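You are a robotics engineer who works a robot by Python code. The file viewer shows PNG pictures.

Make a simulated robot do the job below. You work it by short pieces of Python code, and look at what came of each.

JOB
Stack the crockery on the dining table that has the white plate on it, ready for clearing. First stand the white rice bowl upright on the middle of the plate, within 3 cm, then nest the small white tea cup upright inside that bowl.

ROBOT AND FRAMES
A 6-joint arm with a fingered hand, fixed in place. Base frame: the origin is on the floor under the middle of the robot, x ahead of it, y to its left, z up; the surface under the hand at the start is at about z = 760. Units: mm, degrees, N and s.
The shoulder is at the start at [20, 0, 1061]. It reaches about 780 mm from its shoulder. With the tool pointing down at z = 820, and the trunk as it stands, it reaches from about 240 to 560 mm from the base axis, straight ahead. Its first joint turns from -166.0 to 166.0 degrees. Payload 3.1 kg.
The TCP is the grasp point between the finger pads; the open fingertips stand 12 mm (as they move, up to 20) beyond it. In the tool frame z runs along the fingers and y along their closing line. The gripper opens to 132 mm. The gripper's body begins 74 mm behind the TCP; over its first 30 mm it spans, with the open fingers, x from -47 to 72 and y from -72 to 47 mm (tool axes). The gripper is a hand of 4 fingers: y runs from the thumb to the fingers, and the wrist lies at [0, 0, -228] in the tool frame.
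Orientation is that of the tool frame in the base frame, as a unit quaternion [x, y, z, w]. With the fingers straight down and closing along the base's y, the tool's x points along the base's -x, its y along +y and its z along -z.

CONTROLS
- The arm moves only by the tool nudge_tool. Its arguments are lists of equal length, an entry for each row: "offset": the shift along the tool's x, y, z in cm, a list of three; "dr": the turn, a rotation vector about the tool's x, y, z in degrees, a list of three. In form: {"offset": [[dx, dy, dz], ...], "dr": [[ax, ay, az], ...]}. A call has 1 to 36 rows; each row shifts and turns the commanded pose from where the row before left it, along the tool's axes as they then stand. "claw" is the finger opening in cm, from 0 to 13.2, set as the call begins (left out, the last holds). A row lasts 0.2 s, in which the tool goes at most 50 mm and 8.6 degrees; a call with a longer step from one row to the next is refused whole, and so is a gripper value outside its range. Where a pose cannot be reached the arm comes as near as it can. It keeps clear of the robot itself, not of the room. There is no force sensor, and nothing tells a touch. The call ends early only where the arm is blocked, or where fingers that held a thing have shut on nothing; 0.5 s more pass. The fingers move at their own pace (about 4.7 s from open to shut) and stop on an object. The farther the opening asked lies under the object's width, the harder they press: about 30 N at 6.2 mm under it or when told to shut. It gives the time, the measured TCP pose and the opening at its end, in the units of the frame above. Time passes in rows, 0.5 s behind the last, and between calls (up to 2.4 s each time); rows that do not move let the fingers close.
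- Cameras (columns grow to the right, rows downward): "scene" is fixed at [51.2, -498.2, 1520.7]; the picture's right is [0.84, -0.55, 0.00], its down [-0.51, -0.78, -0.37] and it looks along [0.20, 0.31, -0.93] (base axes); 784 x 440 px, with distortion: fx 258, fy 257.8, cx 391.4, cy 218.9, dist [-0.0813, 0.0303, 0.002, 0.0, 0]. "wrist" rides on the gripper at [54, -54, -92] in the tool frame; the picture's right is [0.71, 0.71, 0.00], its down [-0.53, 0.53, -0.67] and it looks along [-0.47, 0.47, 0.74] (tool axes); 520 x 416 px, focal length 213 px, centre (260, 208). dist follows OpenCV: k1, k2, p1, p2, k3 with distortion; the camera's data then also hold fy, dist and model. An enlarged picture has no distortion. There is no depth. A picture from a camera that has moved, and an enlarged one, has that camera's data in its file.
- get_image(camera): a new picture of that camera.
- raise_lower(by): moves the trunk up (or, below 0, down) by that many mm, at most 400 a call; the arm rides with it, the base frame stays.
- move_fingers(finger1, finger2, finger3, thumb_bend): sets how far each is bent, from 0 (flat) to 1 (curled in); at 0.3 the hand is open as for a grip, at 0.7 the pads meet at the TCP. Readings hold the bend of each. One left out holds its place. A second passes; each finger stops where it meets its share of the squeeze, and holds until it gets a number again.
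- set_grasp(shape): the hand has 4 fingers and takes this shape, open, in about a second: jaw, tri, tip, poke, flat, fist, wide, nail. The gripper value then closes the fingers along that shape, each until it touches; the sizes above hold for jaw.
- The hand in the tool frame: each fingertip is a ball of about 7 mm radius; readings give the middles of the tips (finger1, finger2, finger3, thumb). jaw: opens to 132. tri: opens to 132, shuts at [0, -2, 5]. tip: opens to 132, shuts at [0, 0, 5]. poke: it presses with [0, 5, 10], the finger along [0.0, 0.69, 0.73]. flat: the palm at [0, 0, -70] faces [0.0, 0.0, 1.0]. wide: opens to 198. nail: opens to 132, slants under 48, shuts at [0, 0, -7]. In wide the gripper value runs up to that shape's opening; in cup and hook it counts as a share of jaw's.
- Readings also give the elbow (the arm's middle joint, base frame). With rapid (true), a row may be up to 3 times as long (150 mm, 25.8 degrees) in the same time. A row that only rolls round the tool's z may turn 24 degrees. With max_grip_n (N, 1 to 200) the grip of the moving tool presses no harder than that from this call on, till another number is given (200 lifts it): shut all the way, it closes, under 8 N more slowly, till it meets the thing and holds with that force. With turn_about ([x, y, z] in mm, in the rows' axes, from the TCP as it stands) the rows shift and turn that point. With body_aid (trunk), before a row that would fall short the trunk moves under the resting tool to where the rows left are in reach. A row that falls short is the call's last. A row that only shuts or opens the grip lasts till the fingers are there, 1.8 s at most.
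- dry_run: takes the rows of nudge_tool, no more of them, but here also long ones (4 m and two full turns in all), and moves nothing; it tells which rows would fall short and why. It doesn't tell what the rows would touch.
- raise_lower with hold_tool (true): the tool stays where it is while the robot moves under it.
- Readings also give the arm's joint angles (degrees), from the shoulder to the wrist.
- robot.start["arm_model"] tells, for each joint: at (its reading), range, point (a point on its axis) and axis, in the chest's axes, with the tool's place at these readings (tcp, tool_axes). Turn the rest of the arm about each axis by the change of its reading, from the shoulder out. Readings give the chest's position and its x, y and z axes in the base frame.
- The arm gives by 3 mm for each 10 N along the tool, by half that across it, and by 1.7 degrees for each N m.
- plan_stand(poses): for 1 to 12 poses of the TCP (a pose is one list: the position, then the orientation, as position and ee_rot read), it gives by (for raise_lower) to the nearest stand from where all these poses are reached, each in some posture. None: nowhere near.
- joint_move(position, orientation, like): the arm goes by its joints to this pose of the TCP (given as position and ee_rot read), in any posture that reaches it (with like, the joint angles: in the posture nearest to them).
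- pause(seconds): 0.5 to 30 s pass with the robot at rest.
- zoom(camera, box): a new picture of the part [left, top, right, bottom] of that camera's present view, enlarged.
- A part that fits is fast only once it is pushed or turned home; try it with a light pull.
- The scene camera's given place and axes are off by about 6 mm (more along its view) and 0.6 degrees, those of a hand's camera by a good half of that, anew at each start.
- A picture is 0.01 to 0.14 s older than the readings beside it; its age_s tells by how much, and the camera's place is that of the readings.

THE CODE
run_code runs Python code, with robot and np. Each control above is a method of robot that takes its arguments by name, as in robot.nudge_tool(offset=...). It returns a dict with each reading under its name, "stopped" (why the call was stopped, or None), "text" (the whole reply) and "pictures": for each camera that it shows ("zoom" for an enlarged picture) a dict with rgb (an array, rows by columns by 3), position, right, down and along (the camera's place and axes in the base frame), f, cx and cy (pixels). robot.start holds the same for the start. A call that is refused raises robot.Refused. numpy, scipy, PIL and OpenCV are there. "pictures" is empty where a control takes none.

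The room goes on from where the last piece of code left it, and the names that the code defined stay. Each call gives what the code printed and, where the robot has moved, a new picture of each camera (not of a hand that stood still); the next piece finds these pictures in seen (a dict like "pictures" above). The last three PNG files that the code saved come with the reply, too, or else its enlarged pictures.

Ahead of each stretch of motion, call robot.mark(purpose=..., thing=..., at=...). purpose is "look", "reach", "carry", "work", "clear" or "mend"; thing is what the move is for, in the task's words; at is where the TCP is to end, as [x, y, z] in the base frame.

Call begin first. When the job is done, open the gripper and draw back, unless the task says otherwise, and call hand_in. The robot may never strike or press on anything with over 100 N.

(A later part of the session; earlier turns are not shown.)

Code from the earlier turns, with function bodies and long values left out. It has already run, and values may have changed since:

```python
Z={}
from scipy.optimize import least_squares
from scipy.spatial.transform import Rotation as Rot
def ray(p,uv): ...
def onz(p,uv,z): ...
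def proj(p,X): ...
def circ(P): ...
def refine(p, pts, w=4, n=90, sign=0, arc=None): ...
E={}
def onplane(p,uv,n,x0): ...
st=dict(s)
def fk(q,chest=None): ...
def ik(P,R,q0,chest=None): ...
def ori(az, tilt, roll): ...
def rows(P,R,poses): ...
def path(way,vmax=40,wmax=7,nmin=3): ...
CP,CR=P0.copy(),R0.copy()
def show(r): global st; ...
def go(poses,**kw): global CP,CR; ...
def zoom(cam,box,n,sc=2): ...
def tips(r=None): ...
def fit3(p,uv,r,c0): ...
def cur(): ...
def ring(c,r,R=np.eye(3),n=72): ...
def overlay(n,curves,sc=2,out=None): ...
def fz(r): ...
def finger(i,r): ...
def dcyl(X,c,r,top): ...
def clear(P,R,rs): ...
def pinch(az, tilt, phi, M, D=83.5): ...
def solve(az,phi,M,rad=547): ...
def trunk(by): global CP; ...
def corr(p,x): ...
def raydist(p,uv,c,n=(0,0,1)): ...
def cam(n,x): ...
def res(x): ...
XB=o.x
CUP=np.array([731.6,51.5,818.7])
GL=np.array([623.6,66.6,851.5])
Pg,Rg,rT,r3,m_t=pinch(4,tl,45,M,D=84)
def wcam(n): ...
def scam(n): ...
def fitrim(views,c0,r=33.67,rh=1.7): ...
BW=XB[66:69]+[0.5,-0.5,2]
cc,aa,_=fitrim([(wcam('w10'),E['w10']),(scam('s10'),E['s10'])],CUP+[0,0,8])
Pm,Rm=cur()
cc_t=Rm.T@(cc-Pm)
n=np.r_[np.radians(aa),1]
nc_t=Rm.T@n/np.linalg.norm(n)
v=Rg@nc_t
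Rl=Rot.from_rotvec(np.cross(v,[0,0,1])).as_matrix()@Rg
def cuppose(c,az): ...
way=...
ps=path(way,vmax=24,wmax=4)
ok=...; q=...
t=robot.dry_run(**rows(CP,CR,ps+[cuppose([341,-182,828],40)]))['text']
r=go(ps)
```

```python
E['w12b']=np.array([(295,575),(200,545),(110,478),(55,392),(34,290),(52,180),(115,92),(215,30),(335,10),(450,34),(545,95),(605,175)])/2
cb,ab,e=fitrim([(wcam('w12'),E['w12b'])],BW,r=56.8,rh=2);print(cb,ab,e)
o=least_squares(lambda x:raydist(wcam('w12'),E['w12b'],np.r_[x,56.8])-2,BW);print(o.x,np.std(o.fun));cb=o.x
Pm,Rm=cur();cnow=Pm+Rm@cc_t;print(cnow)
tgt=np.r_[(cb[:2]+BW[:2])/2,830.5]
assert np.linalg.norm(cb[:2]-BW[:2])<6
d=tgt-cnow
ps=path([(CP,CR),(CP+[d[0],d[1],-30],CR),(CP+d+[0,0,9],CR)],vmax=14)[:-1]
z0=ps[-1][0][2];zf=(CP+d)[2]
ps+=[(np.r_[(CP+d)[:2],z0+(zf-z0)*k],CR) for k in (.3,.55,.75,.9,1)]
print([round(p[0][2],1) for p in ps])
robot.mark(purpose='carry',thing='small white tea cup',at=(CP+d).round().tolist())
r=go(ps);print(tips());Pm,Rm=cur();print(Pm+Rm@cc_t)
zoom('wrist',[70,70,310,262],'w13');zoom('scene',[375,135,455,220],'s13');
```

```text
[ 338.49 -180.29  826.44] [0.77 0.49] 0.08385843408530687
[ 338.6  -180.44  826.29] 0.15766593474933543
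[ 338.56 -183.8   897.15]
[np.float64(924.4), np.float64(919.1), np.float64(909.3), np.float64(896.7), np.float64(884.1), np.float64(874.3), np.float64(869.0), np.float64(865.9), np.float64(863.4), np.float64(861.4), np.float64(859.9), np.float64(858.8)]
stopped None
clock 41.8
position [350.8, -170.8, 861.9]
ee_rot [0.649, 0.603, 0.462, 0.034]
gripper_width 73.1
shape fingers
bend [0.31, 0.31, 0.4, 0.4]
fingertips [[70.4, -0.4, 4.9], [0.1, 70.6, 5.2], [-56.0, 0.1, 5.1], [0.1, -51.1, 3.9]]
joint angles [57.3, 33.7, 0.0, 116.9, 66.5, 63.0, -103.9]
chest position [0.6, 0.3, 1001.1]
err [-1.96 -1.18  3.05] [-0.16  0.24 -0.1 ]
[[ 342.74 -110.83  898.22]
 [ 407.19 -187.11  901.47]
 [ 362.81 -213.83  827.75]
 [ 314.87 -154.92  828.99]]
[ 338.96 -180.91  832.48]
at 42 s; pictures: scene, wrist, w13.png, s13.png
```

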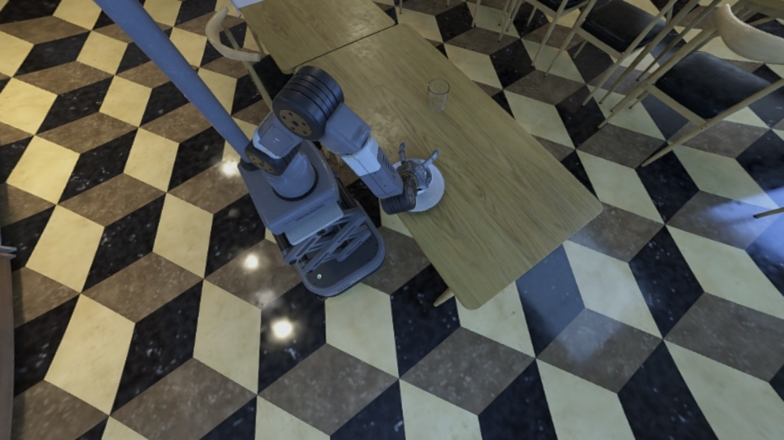

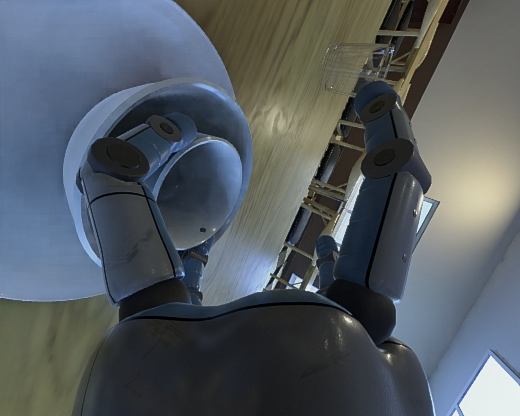

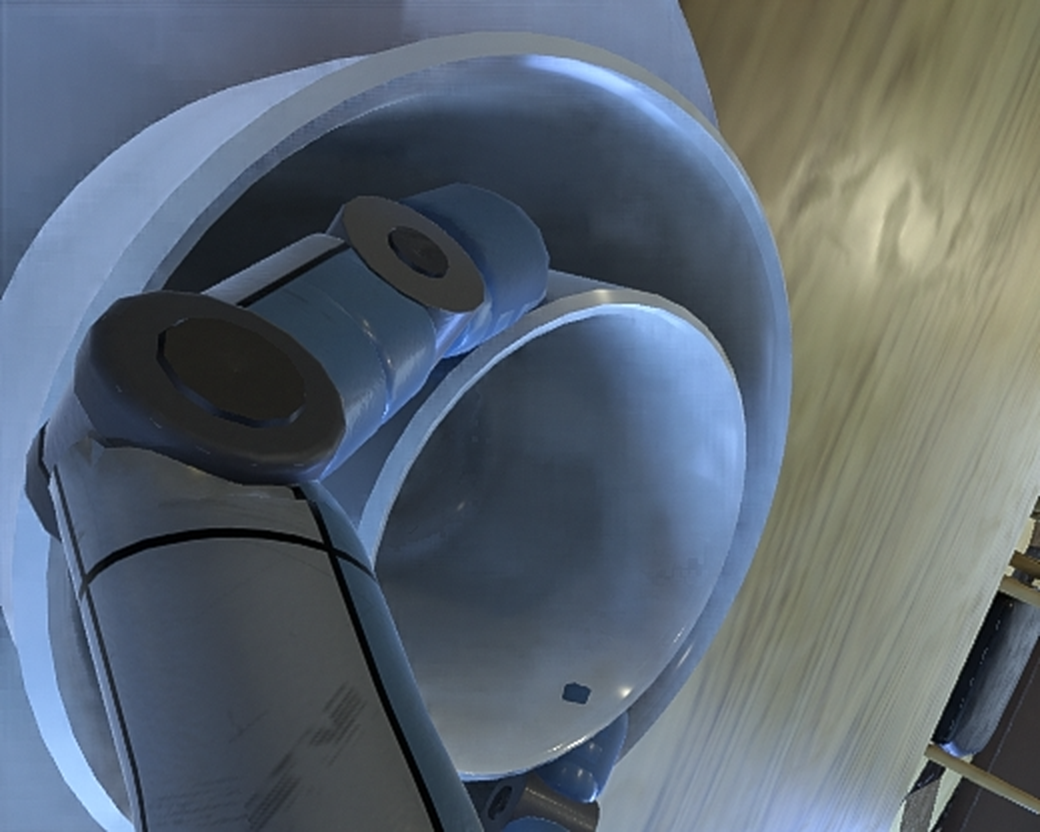

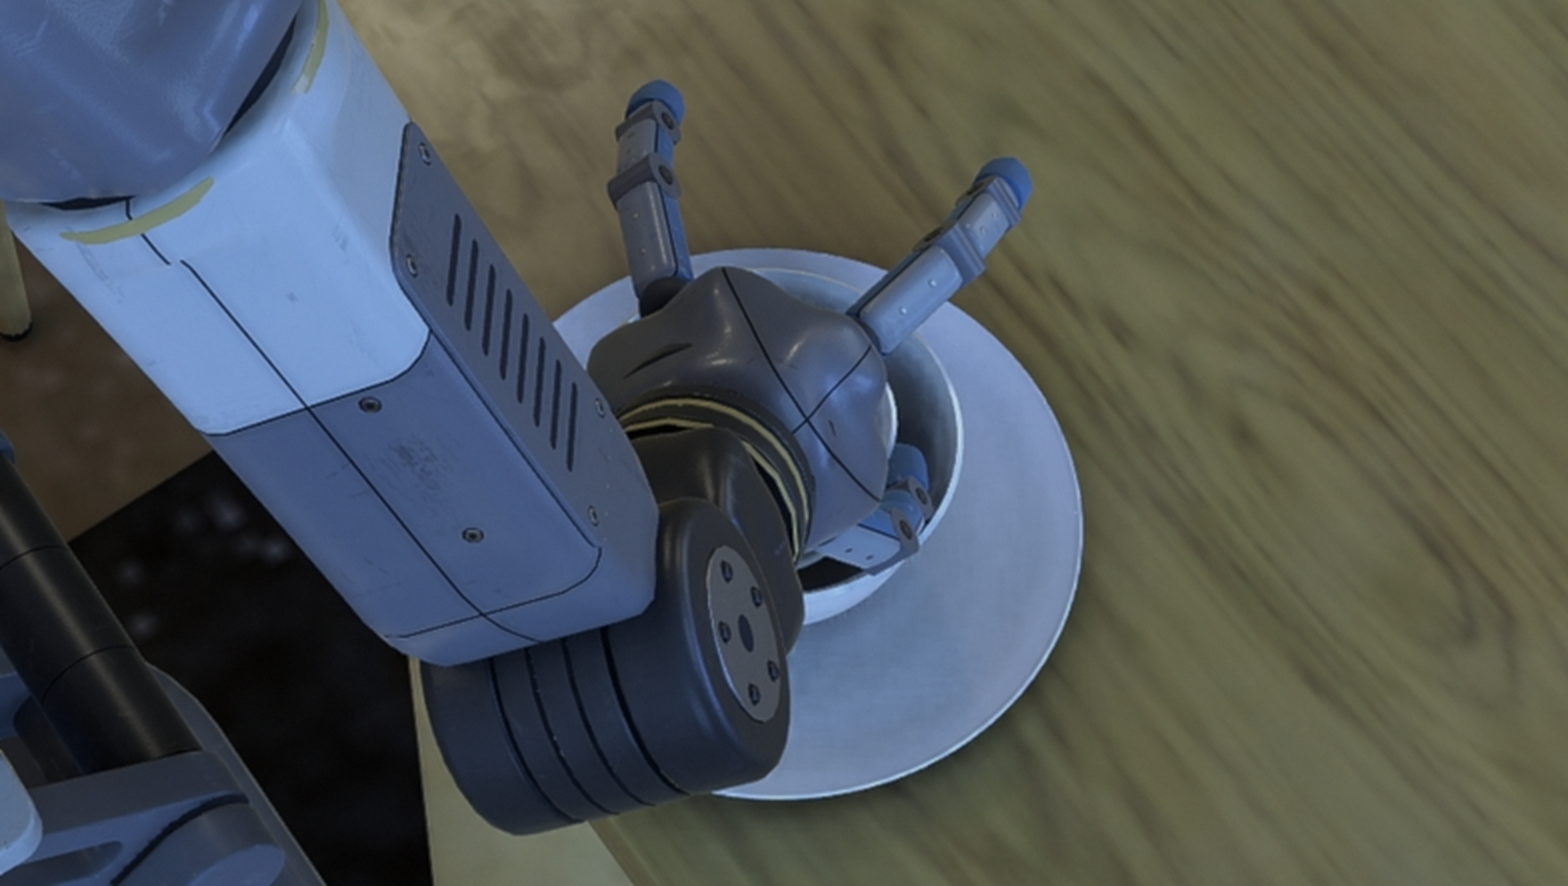

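```python
back=np.array([-np.cos(np.radians(40)),-np.sin(np.radians(40)),0])
endP=CP+[45,-95,150];endR=ori(24,46,-135)
robot.mark(purpose='clear',thing='small white tea cup',at=endP.round().tolist())
r=robot.move_fingers(finger3=0.355,thumb_bend=0.355);show(r);T=tips();print(T,np.linalg.norm(T[2]-T[3]))
zoom('wrist',[70,70,310,262],'w14');
ps=path([(CP,CR),(CP+[0,0,20]+back*2,CR),(CP+[0,0,55]+back*5,CR),(endP,endR)],vmax=28,wmax=5)
q=np.array(st['joint angles'])
for p,R in ps:
    q,e=ik(p,R,q);print(p.round(),q.round(),round(e,1))
```

```text
stopped None
clock 43.1
position [350.6, -170.2, 861.5]
ee_rot [0.649, 0.604, 0.461, 0.034]
gripper_width 76.7
shape fingers
bend [0.31, 0.31, 0.36, 0.36]
fingertips [[70.4, -0.4, 4.9], [0.1, 70.6, 5.2], [-62.7, -1.0, 5.1], [0.5, -57.7, 6.2]]
joint angles [57.2, 33.7, 0.0, 117.0, 66.6, 62.8, -103.9]
chest position [0.8, 0.3, 1001.1]
[[ 342.52 -110.16  897.7 ]
 [ 407.06 -186.36  901.02]
 [ 362.83 -218.45  823.03]
 [ 311.05 -151.16  823.54]] 84.9137209171757
[ 353. -170.  861.] [  57.   34.    0.  117.   67.   63. -104.] 0.0
[ 352. -171.  872.] [  57.   32.    0.  117.   66.   64. -102.] 0.0
[ 350. -172.  893.] [ 58.  29.   0. 117.  64.  65. -99.] 0.0
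[ 349. -174.  920.] [ 58.  25.   0. 116.  62.  68. -94.] 0.0
[ 353. -183.  945.] [ 58.  22.   0. 113.  60.  69. -88.] 0.0
[ 360. -198.  966.] [ 58.  20.   0. 109.  58.  70. -81.] 0.0
[ 370. -217.  983.] [ 57.  20.   0. 104.  56.  69. -73.] 0.0
[ 382. -237.  996.] [ 57.  21.   0.  98.  54.  68. -65.] 0.0
[ 391. -253. 1004.] [ 56.  22.   0.  93.  52.  68. -59.] 0.0
[ 397. -263. 1008.] [ 56.  23.   0.  90.  50.  67. -56.] 0.0
[ 398. -265. 1009.] [ 55.  23.   0.  89.  50.  67. -55.] 0.0
at 43 s; pictures: scene, wrist, w14.png
```

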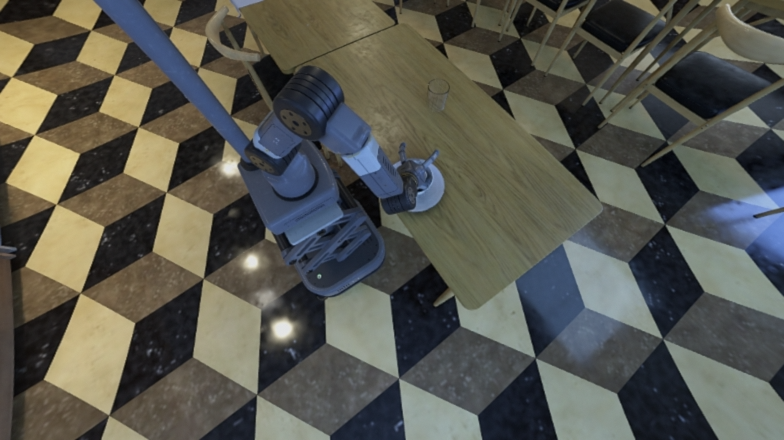

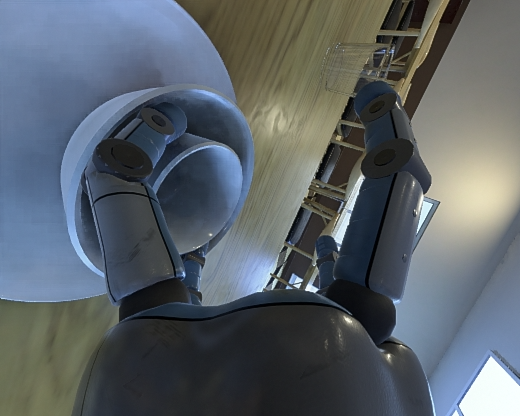

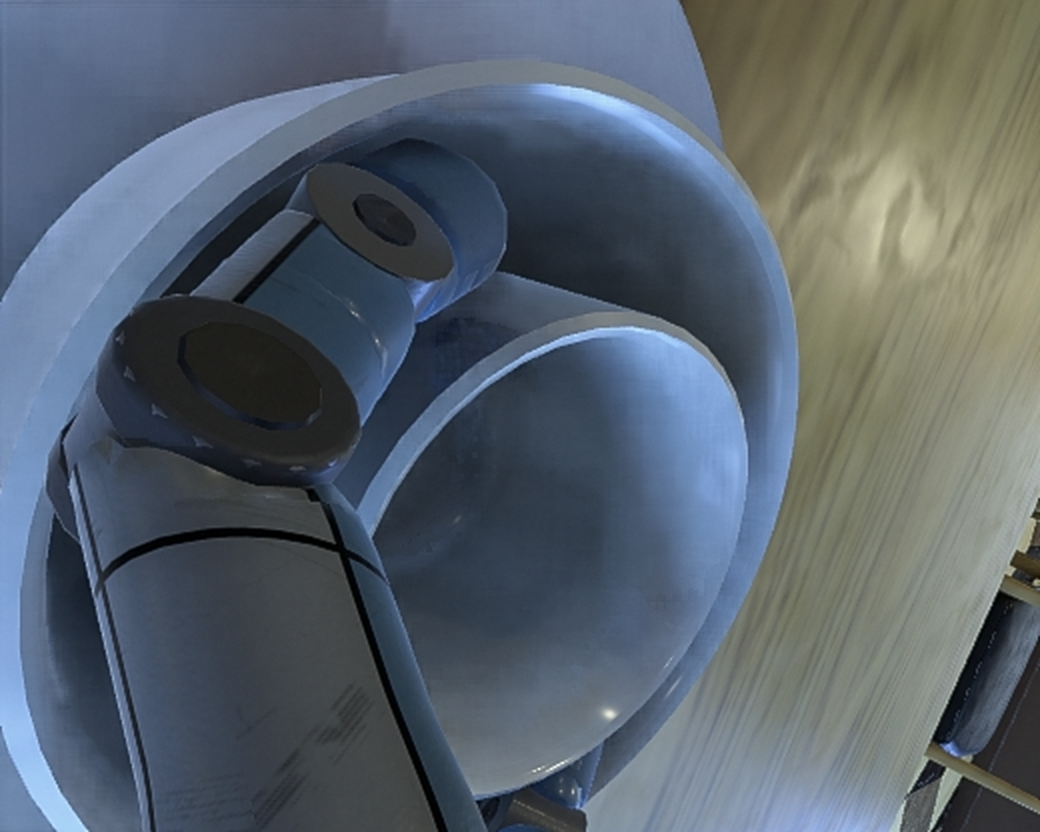

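```python
E['w13b']=np.array([(112,830),(40,720),(12,590),(40,420),(110,270),(220,143),(370,58),(510,32),(640,64),(735,155),(785,280),(790,420),(760,570),(700,680),(640,750)])/2
E['w14b']=np.array([(50,830),(3,735),(2,520),(50,370),(130,245),(250,135),(400,73),(520,60),(650,86),(750,180),(795,310),(795,440),(760,580),(700,690),(615,780)])/2
E['w13c']=np.array([(362,520),(395,440),(450,372),(550,303),(620,289),(680,308),(725,360),(746,440),(735,540),(695,630),(635,702),(560,757),(480,778)])/2
E['w14c']=np.array([(360,508),(410,425),(480,362),(550,323),(620,311),(690,334),(730,382),(749,460),(735,560),(690,655),(635,722),(560,775),(490,796)])/2
for n in('13','14'):
    print(n,fitrim([(wcam('w'+n),E['w'+n+'b'])],BW,r=56.8,rh=2),fitrim([(wcam('w'+n),E['w'+n+'c'])],BW+[0,0,6]))
zoom('scene',[385,145,450,215],'s14');zoom('wrist',[130,200,270,312],'w14b');
```

```text
13 (array([ 339.  , -181.27,  827.02]), array([-0.28,  1.18]), np.float64(0.34651312770635917)) (array([ 342.54, -182.21,  832.59]), array([0.07, 0.52]), np.float64(0.160406006379671))
14 (array([ 337.56, -184.06,  828.63]), array([-0.55, -1.17]), np.float64(0.3896251936855936)) (array([ 341.81, -184.65,  833.67]), array([-1.5 , -0.27]), np.float64(0.10565926560323108))
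at 43 s; pictures: s14.png, w14b.png
```

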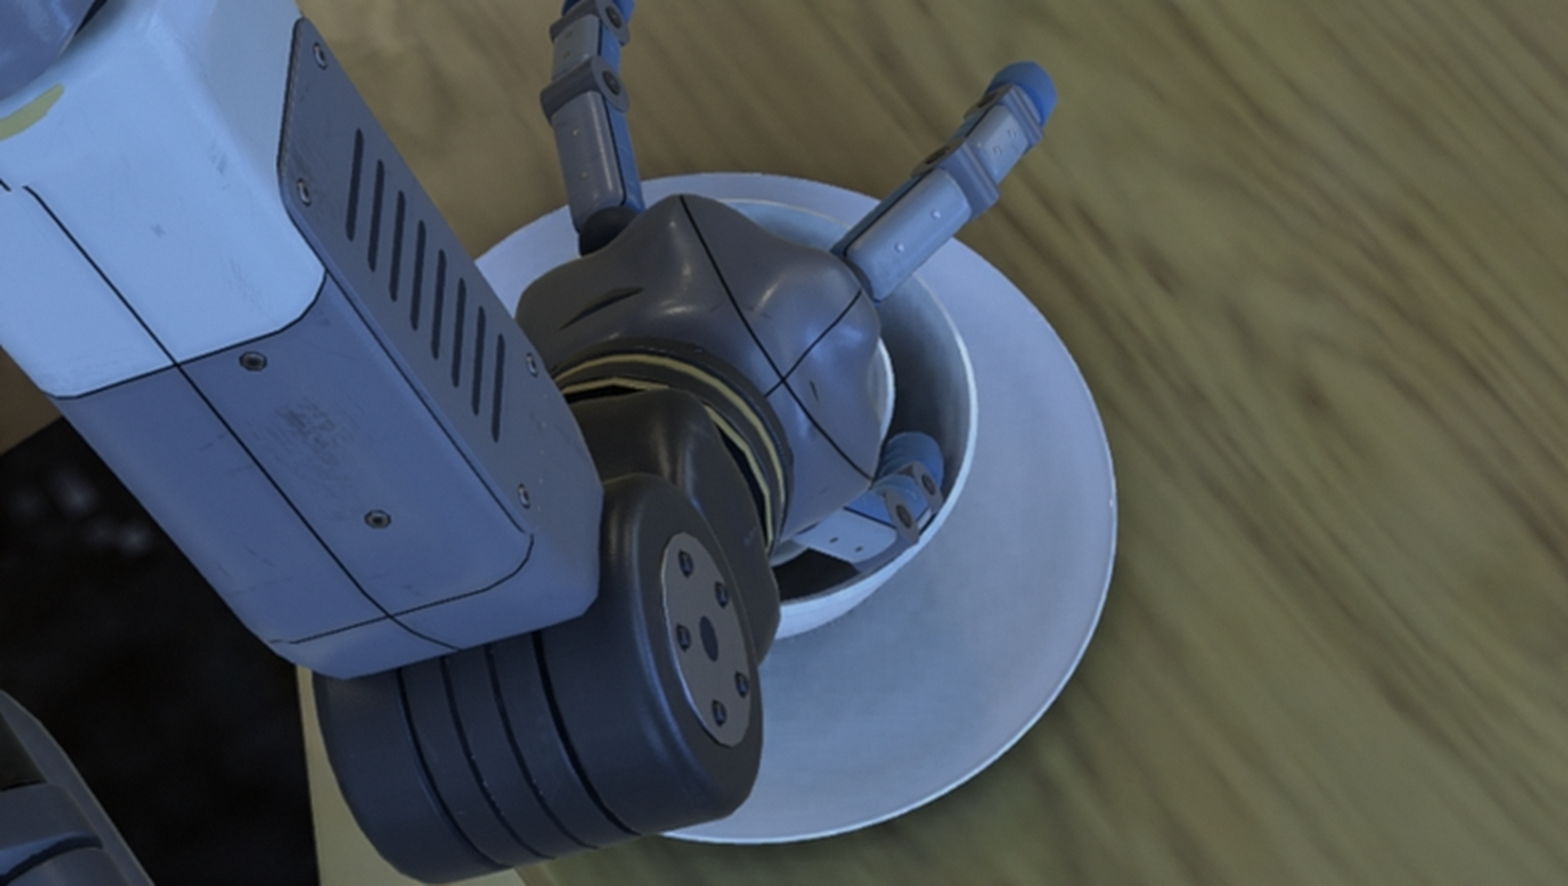

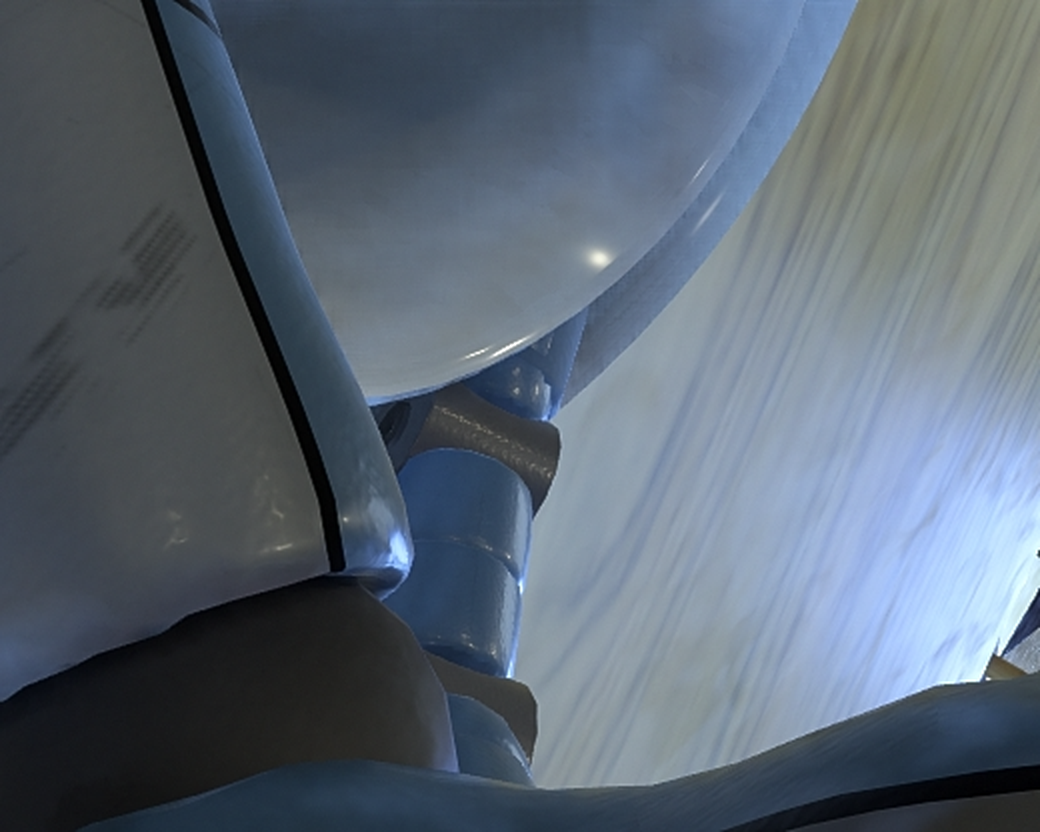

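```python
base=CP.copy()
ps=[(base+[0,0,z]+back*b,CR) for z,b in((2.5,0),(6,0),(10,1),(15,3),(21,6),(28,9),(35,11),(40,12))]
r=go(ps)
p=zoom('wrist',[0,50,320,306],'w15')
```

```text
stopped None
clock 45.2
position [341.7, -178.2, 898.2]
ee_rot [0.649, 0.604, 0.462, 0.035]
gripper_width 80.4
shape fingers
bend [0.31, 0.31, 0.35, 0.34]
fingertips [[70.4, -0.4, 4.9], [0.1, 70.6, 5.2], [-64.7, 0.0, 4.8], [-0.1, -63.3, 5.1]]
joint angles [59.4, 27.8, 0.0, 116.2, 62.2, 66.9, -97.8]
chest position [0.9, -0.1, 1001.1]
err [-1.86 -0.87 -0.65] [-0.28  0.17 -0.08]
at 45 s; pictures: scene, wrist, w15.png
```

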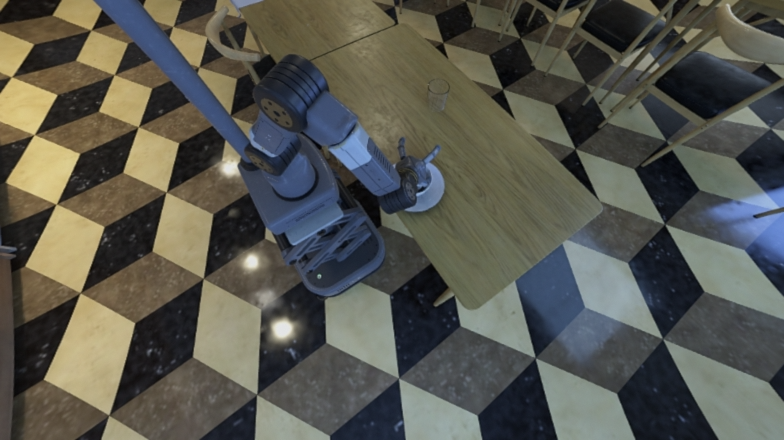

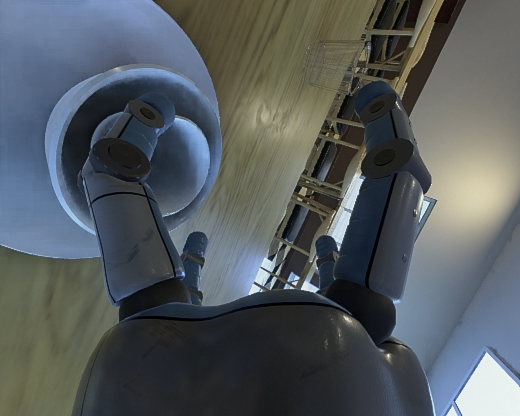

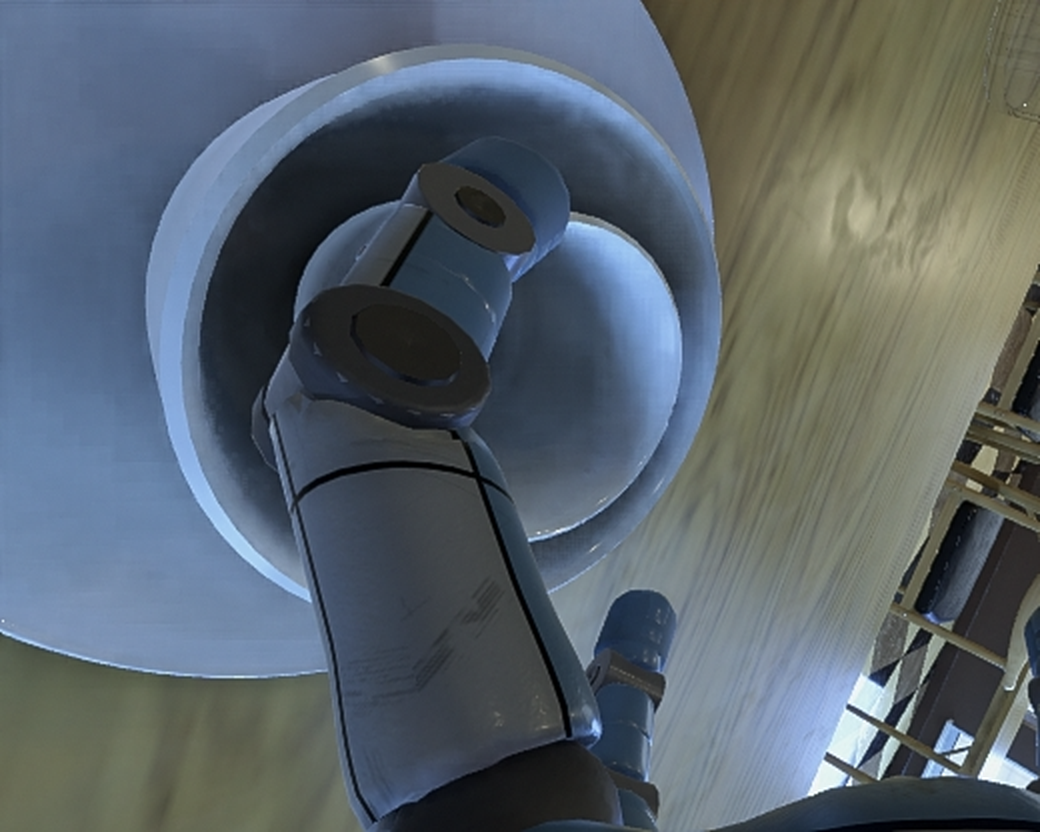

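```python
endP=np.array([400,-120,1020.]);endR=ori(28,44,-135)
ps=path([(CP,CR),(CP+[6,6,45],CR),(endP,endR)],vmax=34,wmax=5)
t=robot.dry_run(**rows(CP,CR,ps))['text'];print(len(ps),t)
assert t.startswith('every')
robot.mark(purpose='clear',thing='small white tea cup',at=endP.tolist())
r=go(ps,claw=13.2)
zoom('scene',[420,70,480,115],'g16');zoom('scene',[378,148,450,218],'s16');
```

```text
9 every row is in reach
fingertips at the last pose, as now bent (base frame): [[410.0, -58.0, 1052.0], [457.0, -147.0, 1051.0], [394.0, -176.0, 985.0], [352.0, -95.0, 985.0]]
stopped None
clock 47.4
position [399.1, -120.9, 1021.4]
ee_rot [0.745, 0.552, 0.37, 0.055]
gripper_width 130.9
shape wide
bend [0.3, 0.3, 0.3, 0.3]
fingertips [[72.7, -0.5, 5.1], [-0.3, 73.2, 4.9], [-73.8, 0.3, 5.3], [-0.3, -72.7, 5.8]]
joint angles [39.3, 3.6, 0.0, 112.2, 50.3, 56.4, -48.6]
chest position [1.0, 0.3, 1001.1]
err [-0.9 -0.9  1.4] [-0.02  0.05  0.07]
at 47 s; pictures: scene, wrist, g16.png, s16.png
```

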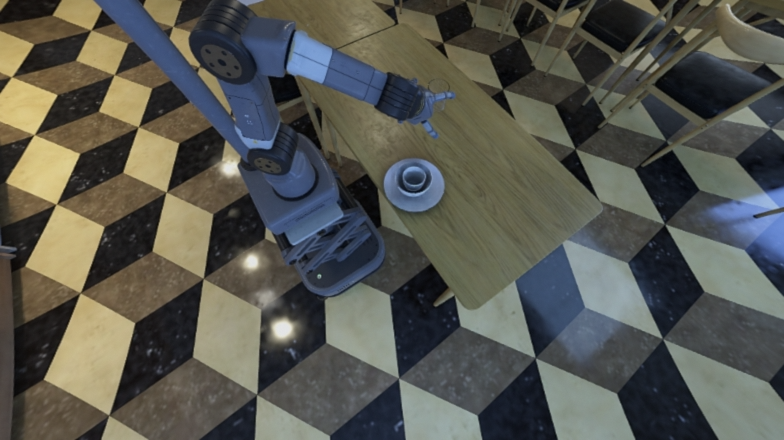

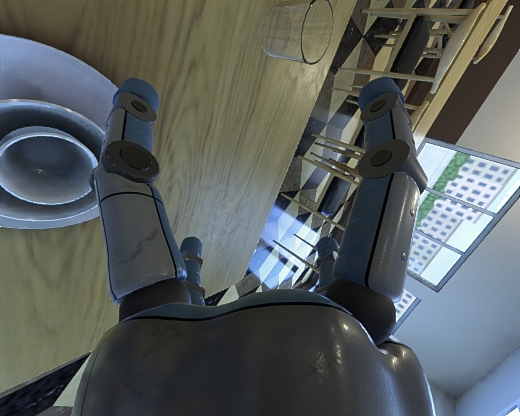

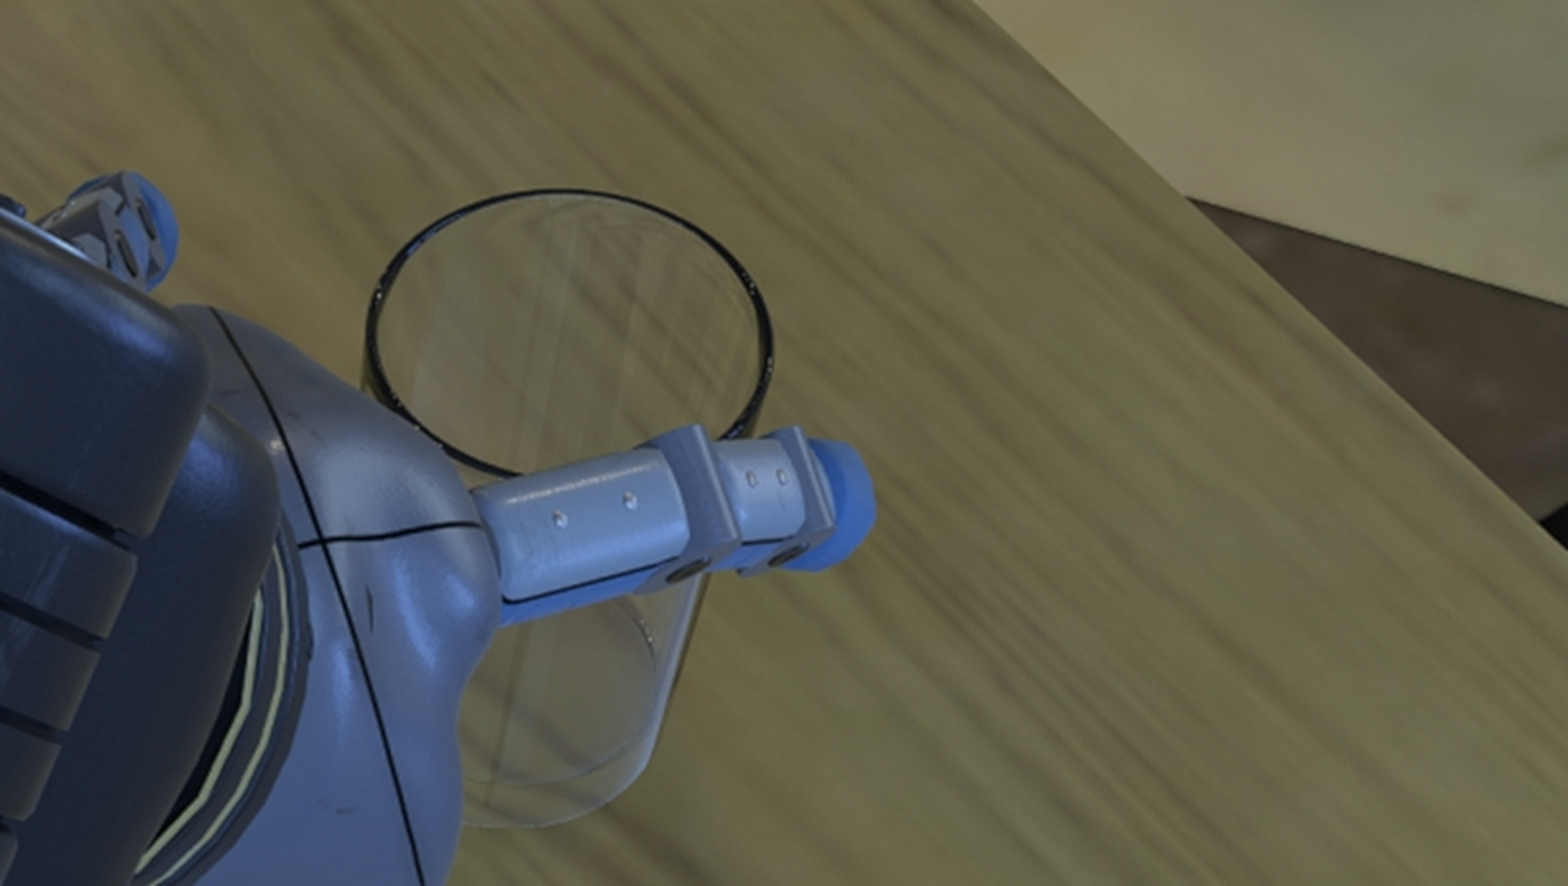

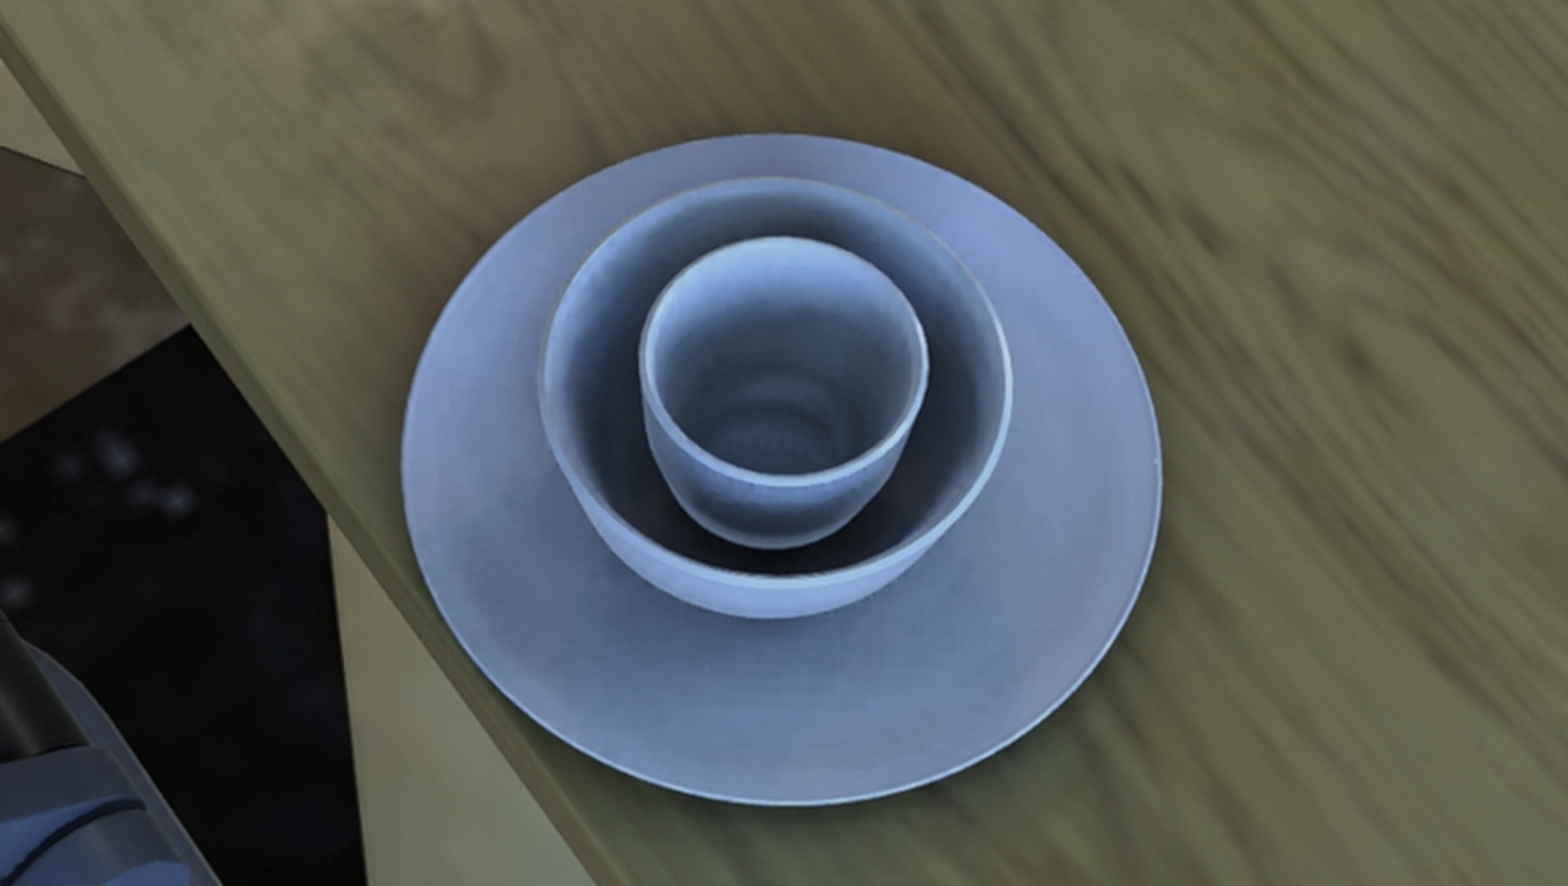

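```python
p=scam('s16')
ep=np.array([(401,465),(440,315),(590,176),(775,133),(960,177),(1110,312),(1163,480),(1115,640),(970,768),(795,807),(610,762),(455,632)])/2
eb=np.array([(539,375),(570,277),(660,202),(770,175),(885,202),(975,279),(1014,385),(980,485),(890,562),(780,586),(665,558),(572,478)])/2
ec=np.array([(640,355),(660,295),(715,250),(783,236),(850,252),(908,300),(929,365),(908,428),(850,474),(785,487),(715,469),(660,420)])/2
a=fitrim([(p,ep)],[340,-185,779],98.8,1);b=fitrim([(p,eb)],BW,56.8,2);c=fitrim([(p,ec)],BW+[0,0,6])
print(a,b,c,sep='\n')
print([np.array(circ(onz(p,e,z))) for e,z in((ep,779),(eb,826),(ec,833))])
```

```text
(array([ 341.31, -184.8 ,  776.92]), array([ 0.14, -0.66]), np.float64(0.28651116621322464))
(array([ 335.67, -184.22,  821.97]), array([0.29, 0.84]), np.float64(0.3030645634442627))
(array([ 334.97, -187.39,  834.65]), array([0.57, 0.41]), np.float64(0.0903836064147196))
[array([ 340.54, -185.48,   99.8 ,    0.42]), array([ 334.08, -186.03,   58.39,    0.33]), array([ 335.66, -186.62,   35.48,    0.1 ])]
at 47 s; pictures: none, as the robot has not moved
```

Request:
hand_in()

```text
Handed in.
```

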